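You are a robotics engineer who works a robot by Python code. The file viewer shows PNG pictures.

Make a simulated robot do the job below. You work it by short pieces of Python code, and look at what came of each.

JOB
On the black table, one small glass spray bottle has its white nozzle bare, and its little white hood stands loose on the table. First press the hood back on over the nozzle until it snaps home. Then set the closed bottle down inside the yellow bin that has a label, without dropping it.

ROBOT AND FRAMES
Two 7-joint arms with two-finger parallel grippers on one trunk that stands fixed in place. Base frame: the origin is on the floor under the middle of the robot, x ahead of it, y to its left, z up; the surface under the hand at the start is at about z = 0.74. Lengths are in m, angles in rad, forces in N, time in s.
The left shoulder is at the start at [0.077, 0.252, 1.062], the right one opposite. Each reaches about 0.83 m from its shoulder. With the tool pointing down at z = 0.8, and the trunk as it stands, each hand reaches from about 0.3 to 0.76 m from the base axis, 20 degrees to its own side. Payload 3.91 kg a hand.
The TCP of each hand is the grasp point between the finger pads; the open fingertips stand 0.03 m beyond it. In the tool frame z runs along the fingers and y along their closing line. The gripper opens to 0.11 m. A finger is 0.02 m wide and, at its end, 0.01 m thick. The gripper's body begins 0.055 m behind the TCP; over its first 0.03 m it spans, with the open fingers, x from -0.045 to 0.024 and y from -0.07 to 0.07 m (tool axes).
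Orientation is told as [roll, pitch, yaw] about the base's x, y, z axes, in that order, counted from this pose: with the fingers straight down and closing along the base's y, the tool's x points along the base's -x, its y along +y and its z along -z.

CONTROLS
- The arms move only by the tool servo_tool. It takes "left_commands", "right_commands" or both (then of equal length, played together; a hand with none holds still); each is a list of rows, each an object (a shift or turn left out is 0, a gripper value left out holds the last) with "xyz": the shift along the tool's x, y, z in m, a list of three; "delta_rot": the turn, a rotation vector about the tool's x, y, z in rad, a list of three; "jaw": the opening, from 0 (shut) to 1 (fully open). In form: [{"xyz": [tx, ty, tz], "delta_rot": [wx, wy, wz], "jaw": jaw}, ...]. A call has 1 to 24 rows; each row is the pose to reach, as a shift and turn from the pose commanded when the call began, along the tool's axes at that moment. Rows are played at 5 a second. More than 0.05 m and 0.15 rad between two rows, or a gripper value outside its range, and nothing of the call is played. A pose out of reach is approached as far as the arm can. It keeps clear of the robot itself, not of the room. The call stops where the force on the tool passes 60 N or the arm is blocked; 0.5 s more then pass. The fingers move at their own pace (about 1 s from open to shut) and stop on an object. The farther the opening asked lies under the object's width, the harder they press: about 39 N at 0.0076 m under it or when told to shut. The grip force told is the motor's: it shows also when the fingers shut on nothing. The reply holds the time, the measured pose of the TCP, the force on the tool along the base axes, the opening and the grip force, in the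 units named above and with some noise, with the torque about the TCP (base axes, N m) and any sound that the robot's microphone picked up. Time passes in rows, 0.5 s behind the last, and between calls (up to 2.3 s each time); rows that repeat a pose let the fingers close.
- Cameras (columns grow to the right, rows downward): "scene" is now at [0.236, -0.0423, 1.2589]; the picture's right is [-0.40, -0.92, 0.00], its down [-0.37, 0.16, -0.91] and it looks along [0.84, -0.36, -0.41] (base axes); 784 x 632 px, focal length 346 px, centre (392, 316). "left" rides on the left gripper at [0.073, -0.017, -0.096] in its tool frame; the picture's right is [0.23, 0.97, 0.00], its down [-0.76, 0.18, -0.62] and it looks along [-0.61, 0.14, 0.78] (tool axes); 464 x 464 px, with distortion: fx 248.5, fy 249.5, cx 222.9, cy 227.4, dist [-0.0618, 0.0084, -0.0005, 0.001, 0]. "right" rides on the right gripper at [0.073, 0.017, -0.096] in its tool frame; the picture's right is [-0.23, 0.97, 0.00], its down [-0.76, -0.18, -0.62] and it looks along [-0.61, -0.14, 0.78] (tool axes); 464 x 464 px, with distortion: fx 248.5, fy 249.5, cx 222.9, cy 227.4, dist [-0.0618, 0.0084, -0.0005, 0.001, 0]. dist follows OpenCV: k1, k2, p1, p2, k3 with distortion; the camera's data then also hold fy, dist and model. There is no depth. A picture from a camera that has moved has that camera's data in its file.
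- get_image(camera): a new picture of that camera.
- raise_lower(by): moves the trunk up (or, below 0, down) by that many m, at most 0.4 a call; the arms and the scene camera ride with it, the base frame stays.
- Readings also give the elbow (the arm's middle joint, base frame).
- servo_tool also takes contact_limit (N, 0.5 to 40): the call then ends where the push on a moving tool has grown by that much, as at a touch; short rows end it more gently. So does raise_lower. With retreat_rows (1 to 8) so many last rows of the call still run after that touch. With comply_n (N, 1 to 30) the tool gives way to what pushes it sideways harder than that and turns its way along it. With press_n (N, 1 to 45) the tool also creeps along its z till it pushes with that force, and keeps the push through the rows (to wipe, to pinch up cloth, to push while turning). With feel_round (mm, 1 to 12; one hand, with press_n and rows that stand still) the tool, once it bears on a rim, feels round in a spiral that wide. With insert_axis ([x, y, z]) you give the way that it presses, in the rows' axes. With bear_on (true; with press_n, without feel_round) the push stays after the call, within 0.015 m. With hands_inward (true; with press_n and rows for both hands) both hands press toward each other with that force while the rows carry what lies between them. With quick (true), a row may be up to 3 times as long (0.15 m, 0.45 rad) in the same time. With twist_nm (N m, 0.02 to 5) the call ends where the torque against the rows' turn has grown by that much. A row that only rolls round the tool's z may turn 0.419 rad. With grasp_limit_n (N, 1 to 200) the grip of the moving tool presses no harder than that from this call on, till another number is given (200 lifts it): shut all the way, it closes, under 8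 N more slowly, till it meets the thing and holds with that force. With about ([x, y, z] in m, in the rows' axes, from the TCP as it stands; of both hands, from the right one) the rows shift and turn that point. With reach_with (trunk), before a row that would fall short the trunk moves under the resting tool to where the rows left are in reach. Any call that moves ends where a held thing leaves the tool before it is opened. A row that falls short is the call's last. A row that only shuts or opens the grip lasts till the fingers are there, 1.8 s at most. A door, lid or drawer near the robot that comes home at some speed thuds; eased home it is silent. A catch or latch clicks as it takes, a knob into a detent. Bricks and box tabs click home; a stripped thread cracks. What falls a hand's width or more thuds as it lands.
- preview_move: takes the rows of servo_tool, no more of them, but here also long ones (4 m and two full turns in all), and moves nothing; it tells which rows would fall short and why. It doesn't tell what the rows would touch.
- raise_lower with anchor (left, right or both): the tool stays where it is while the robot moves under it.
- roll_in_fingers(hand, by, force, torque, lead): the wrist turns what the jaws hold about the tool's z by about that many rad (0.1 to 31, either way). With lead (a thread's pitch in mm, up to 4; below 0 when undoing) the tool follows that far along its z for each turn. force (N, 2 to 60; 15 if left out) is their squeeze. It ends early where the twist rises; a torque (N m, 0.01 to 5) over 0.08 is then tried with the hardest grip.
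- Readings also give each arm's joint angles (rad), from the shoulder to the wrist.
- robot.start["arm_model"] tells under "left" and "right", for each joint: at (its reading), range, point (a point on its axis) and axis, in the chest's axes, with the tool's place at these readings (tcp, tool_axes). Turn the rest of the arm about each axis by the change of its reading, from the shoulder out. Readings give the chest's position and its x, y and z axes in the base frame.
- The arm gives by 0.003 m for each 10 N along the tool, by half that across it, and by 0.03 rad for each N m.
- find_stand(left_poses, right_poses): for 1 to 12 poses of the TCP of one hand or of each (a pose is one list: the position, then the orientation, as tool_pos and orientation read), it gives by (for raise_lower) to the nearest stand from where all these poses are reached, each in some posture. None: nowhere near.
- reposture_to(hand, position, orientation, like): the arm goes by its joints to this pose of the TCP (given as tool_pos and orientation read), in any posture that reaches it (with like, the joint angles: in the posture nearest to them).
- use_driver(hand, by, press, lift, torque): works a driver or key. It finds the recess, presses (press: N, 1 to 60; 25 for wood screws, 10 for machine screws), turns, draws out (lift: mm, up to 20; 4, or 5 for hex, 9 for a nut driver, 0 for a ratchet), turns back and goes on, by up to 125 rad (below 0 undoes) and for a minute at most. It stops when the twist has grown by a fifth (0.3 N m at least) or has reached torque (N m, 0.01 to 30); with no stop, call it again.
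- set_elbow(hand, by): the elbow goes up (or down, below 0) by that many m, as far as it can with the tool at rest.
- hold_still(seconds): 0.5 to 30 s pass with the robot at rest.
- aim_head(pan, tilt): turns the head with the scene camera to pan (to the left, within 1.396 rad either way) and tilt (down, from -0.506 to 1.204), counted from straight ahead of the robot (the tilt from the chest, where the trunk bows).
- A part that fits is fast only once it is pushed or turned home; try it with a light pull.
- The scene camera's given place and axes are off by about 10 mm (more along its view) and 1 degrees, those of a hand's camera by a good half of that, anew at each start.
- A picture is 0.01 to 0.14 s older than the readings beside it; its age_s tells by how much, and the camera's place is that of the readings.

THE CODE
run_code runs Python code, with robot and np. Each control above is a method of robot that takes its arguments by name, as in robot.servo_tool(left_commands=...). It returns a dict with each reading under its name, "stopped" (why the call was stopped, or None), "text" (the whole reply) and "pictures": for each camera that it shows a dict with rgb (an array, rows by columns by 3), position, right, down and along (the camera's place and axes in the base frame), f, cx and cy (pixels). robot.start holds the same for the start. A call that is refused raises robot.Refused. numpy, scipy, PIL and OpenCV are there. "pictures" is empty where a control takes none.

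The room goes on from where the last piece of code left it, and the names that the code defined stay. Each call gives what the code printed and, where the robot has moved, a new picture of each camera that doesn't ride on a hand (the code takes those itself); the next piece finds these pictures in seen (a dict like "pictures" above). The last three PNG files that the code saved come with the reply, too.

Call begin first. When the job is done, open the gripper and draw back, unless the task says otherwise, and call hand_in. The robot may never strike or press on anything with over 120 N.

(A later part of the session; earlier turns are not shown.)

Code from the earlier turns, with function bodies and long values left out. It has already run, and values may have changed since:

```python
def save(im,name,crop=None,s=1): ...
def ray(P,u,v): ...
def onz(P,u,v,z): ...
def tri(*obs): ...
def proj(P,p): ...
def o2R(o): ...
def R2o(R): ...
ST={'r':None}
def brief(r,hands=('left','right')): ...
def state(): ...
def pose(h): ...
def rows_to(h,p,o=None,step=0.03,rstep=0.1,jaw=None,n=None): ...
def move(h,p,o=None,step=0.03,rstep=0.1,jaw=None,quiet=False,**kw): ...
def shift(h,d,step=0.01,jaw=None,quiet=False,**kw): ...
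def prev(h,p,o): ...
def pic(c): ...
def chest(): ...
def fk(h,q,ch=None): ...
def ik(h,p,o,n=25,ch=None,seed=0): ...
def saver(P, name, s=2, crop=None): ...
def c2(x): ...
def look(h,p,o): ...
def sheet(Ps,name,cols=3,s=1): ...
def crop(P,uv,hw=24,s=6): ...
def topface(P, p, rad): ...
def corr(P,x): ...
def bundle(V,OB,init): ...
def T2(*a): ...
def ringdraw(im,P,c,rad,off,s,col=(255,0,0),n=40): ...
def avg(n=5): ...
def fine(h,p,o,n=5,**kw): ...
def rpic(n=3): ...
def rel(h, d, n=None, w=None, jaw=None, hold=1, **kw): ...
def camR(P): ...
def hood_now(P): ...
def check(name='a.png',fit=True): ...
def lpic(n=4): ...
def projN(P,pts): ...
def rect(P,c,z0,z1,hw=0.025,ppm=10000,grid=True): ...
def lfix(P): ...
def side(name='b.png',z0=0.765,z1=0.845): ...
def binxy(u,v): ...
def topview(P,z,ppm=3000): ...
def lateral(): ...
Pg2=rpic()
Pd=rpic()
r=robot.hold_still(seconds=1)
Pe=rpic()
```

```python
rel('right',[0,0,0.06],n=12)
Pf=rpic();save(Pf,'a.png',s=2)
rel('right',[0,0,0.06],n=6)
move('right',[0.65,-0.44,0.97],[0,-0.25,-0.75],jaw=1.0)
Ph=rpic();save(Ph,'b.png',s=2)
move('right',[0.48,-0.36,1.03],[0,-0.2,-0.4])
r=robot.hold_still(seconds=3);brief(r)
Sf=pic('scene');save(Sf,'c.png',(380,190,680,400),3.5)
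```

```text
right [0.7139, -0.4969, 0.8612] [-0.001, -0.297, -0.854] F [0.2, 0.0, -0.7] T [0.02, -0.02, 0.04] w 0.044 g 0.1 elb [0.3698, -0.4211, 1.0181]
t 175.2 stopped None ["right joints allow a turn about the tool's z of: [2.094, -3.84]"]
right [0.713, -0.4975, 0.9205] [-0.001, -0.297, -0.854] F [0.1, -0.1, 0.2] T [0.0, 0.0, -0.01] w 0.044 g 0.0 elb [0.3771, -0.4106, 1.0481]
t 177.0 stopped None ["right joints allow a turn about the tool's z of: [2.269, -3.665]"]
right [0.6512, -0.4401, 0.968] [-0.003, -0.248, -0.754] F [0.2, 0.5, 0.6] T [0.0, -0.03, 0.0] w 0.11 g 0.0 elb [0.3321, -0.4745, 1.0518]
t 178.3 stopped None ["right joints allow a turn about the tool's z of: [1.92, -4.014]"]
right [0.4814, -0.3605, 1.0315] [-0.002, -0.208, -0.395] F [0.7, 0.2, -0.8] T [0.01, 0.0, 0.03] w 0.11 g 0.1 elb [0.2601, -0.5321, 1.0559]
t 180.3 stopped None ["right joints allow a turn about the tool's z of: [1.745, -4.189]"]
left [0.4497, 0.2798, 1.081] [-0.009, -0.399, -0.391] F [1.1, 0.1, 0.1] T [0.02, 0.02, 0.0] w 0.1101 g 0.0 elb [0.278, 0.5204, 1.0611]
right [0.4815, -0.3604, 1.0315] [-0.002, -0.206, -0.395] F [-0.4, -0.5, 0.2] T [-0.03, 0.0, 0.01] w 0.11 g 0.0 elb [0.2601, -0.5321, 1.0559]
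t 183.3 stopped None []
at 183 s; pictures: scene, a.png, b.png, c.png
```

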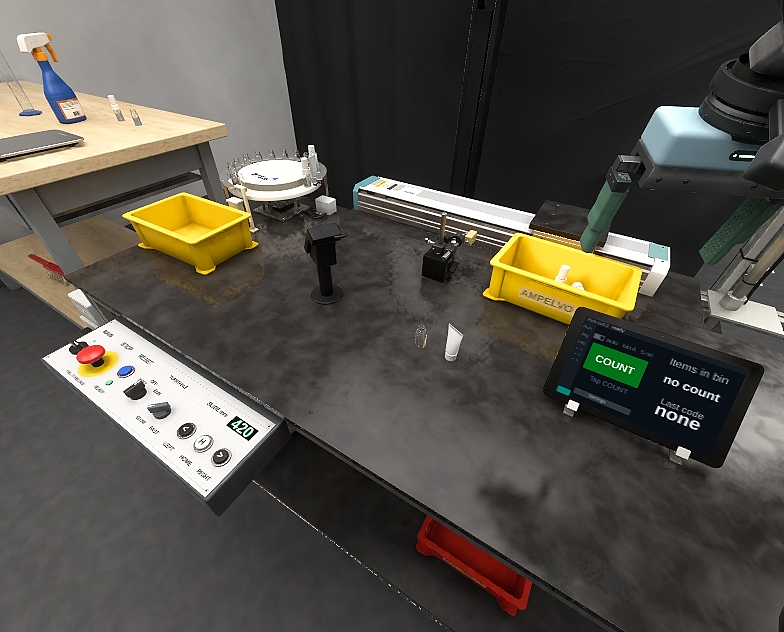

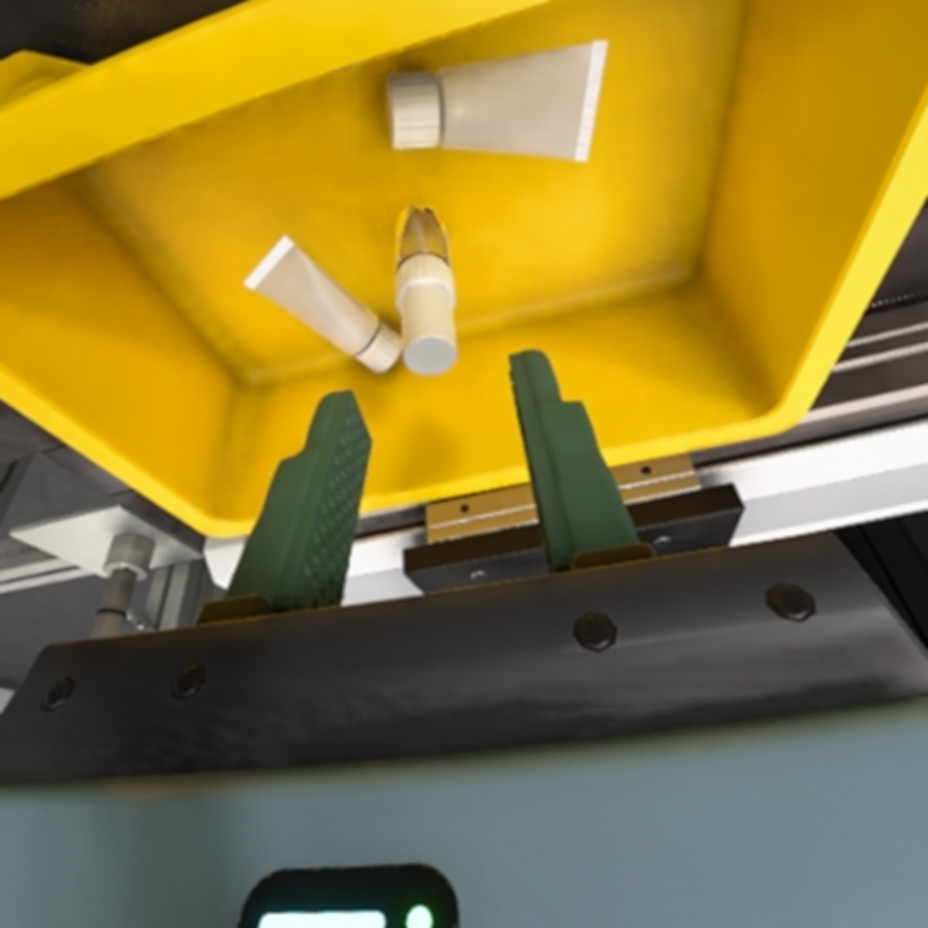

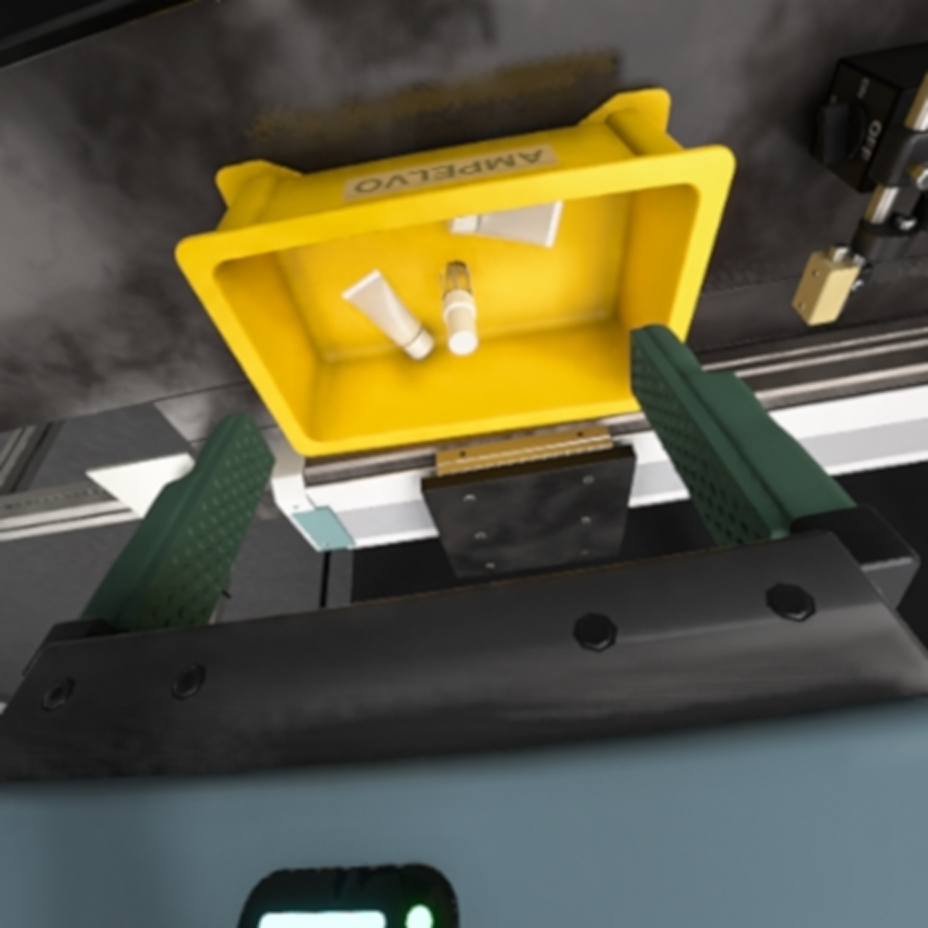

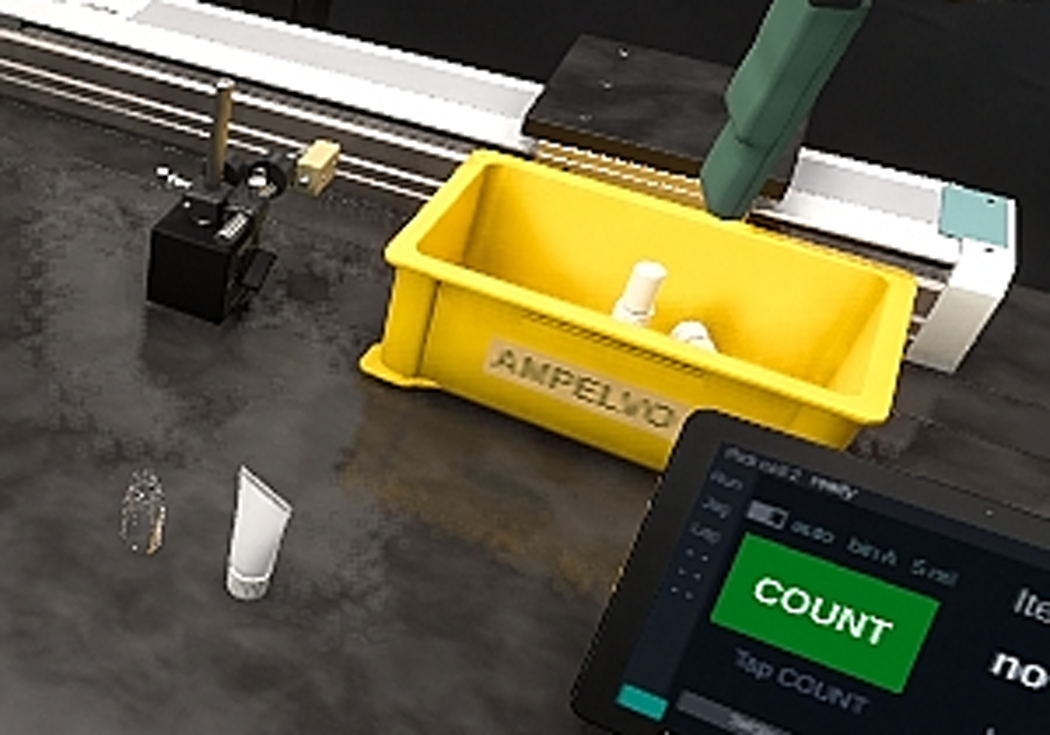

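Request:
hand_in()

```text
Handed in.
```

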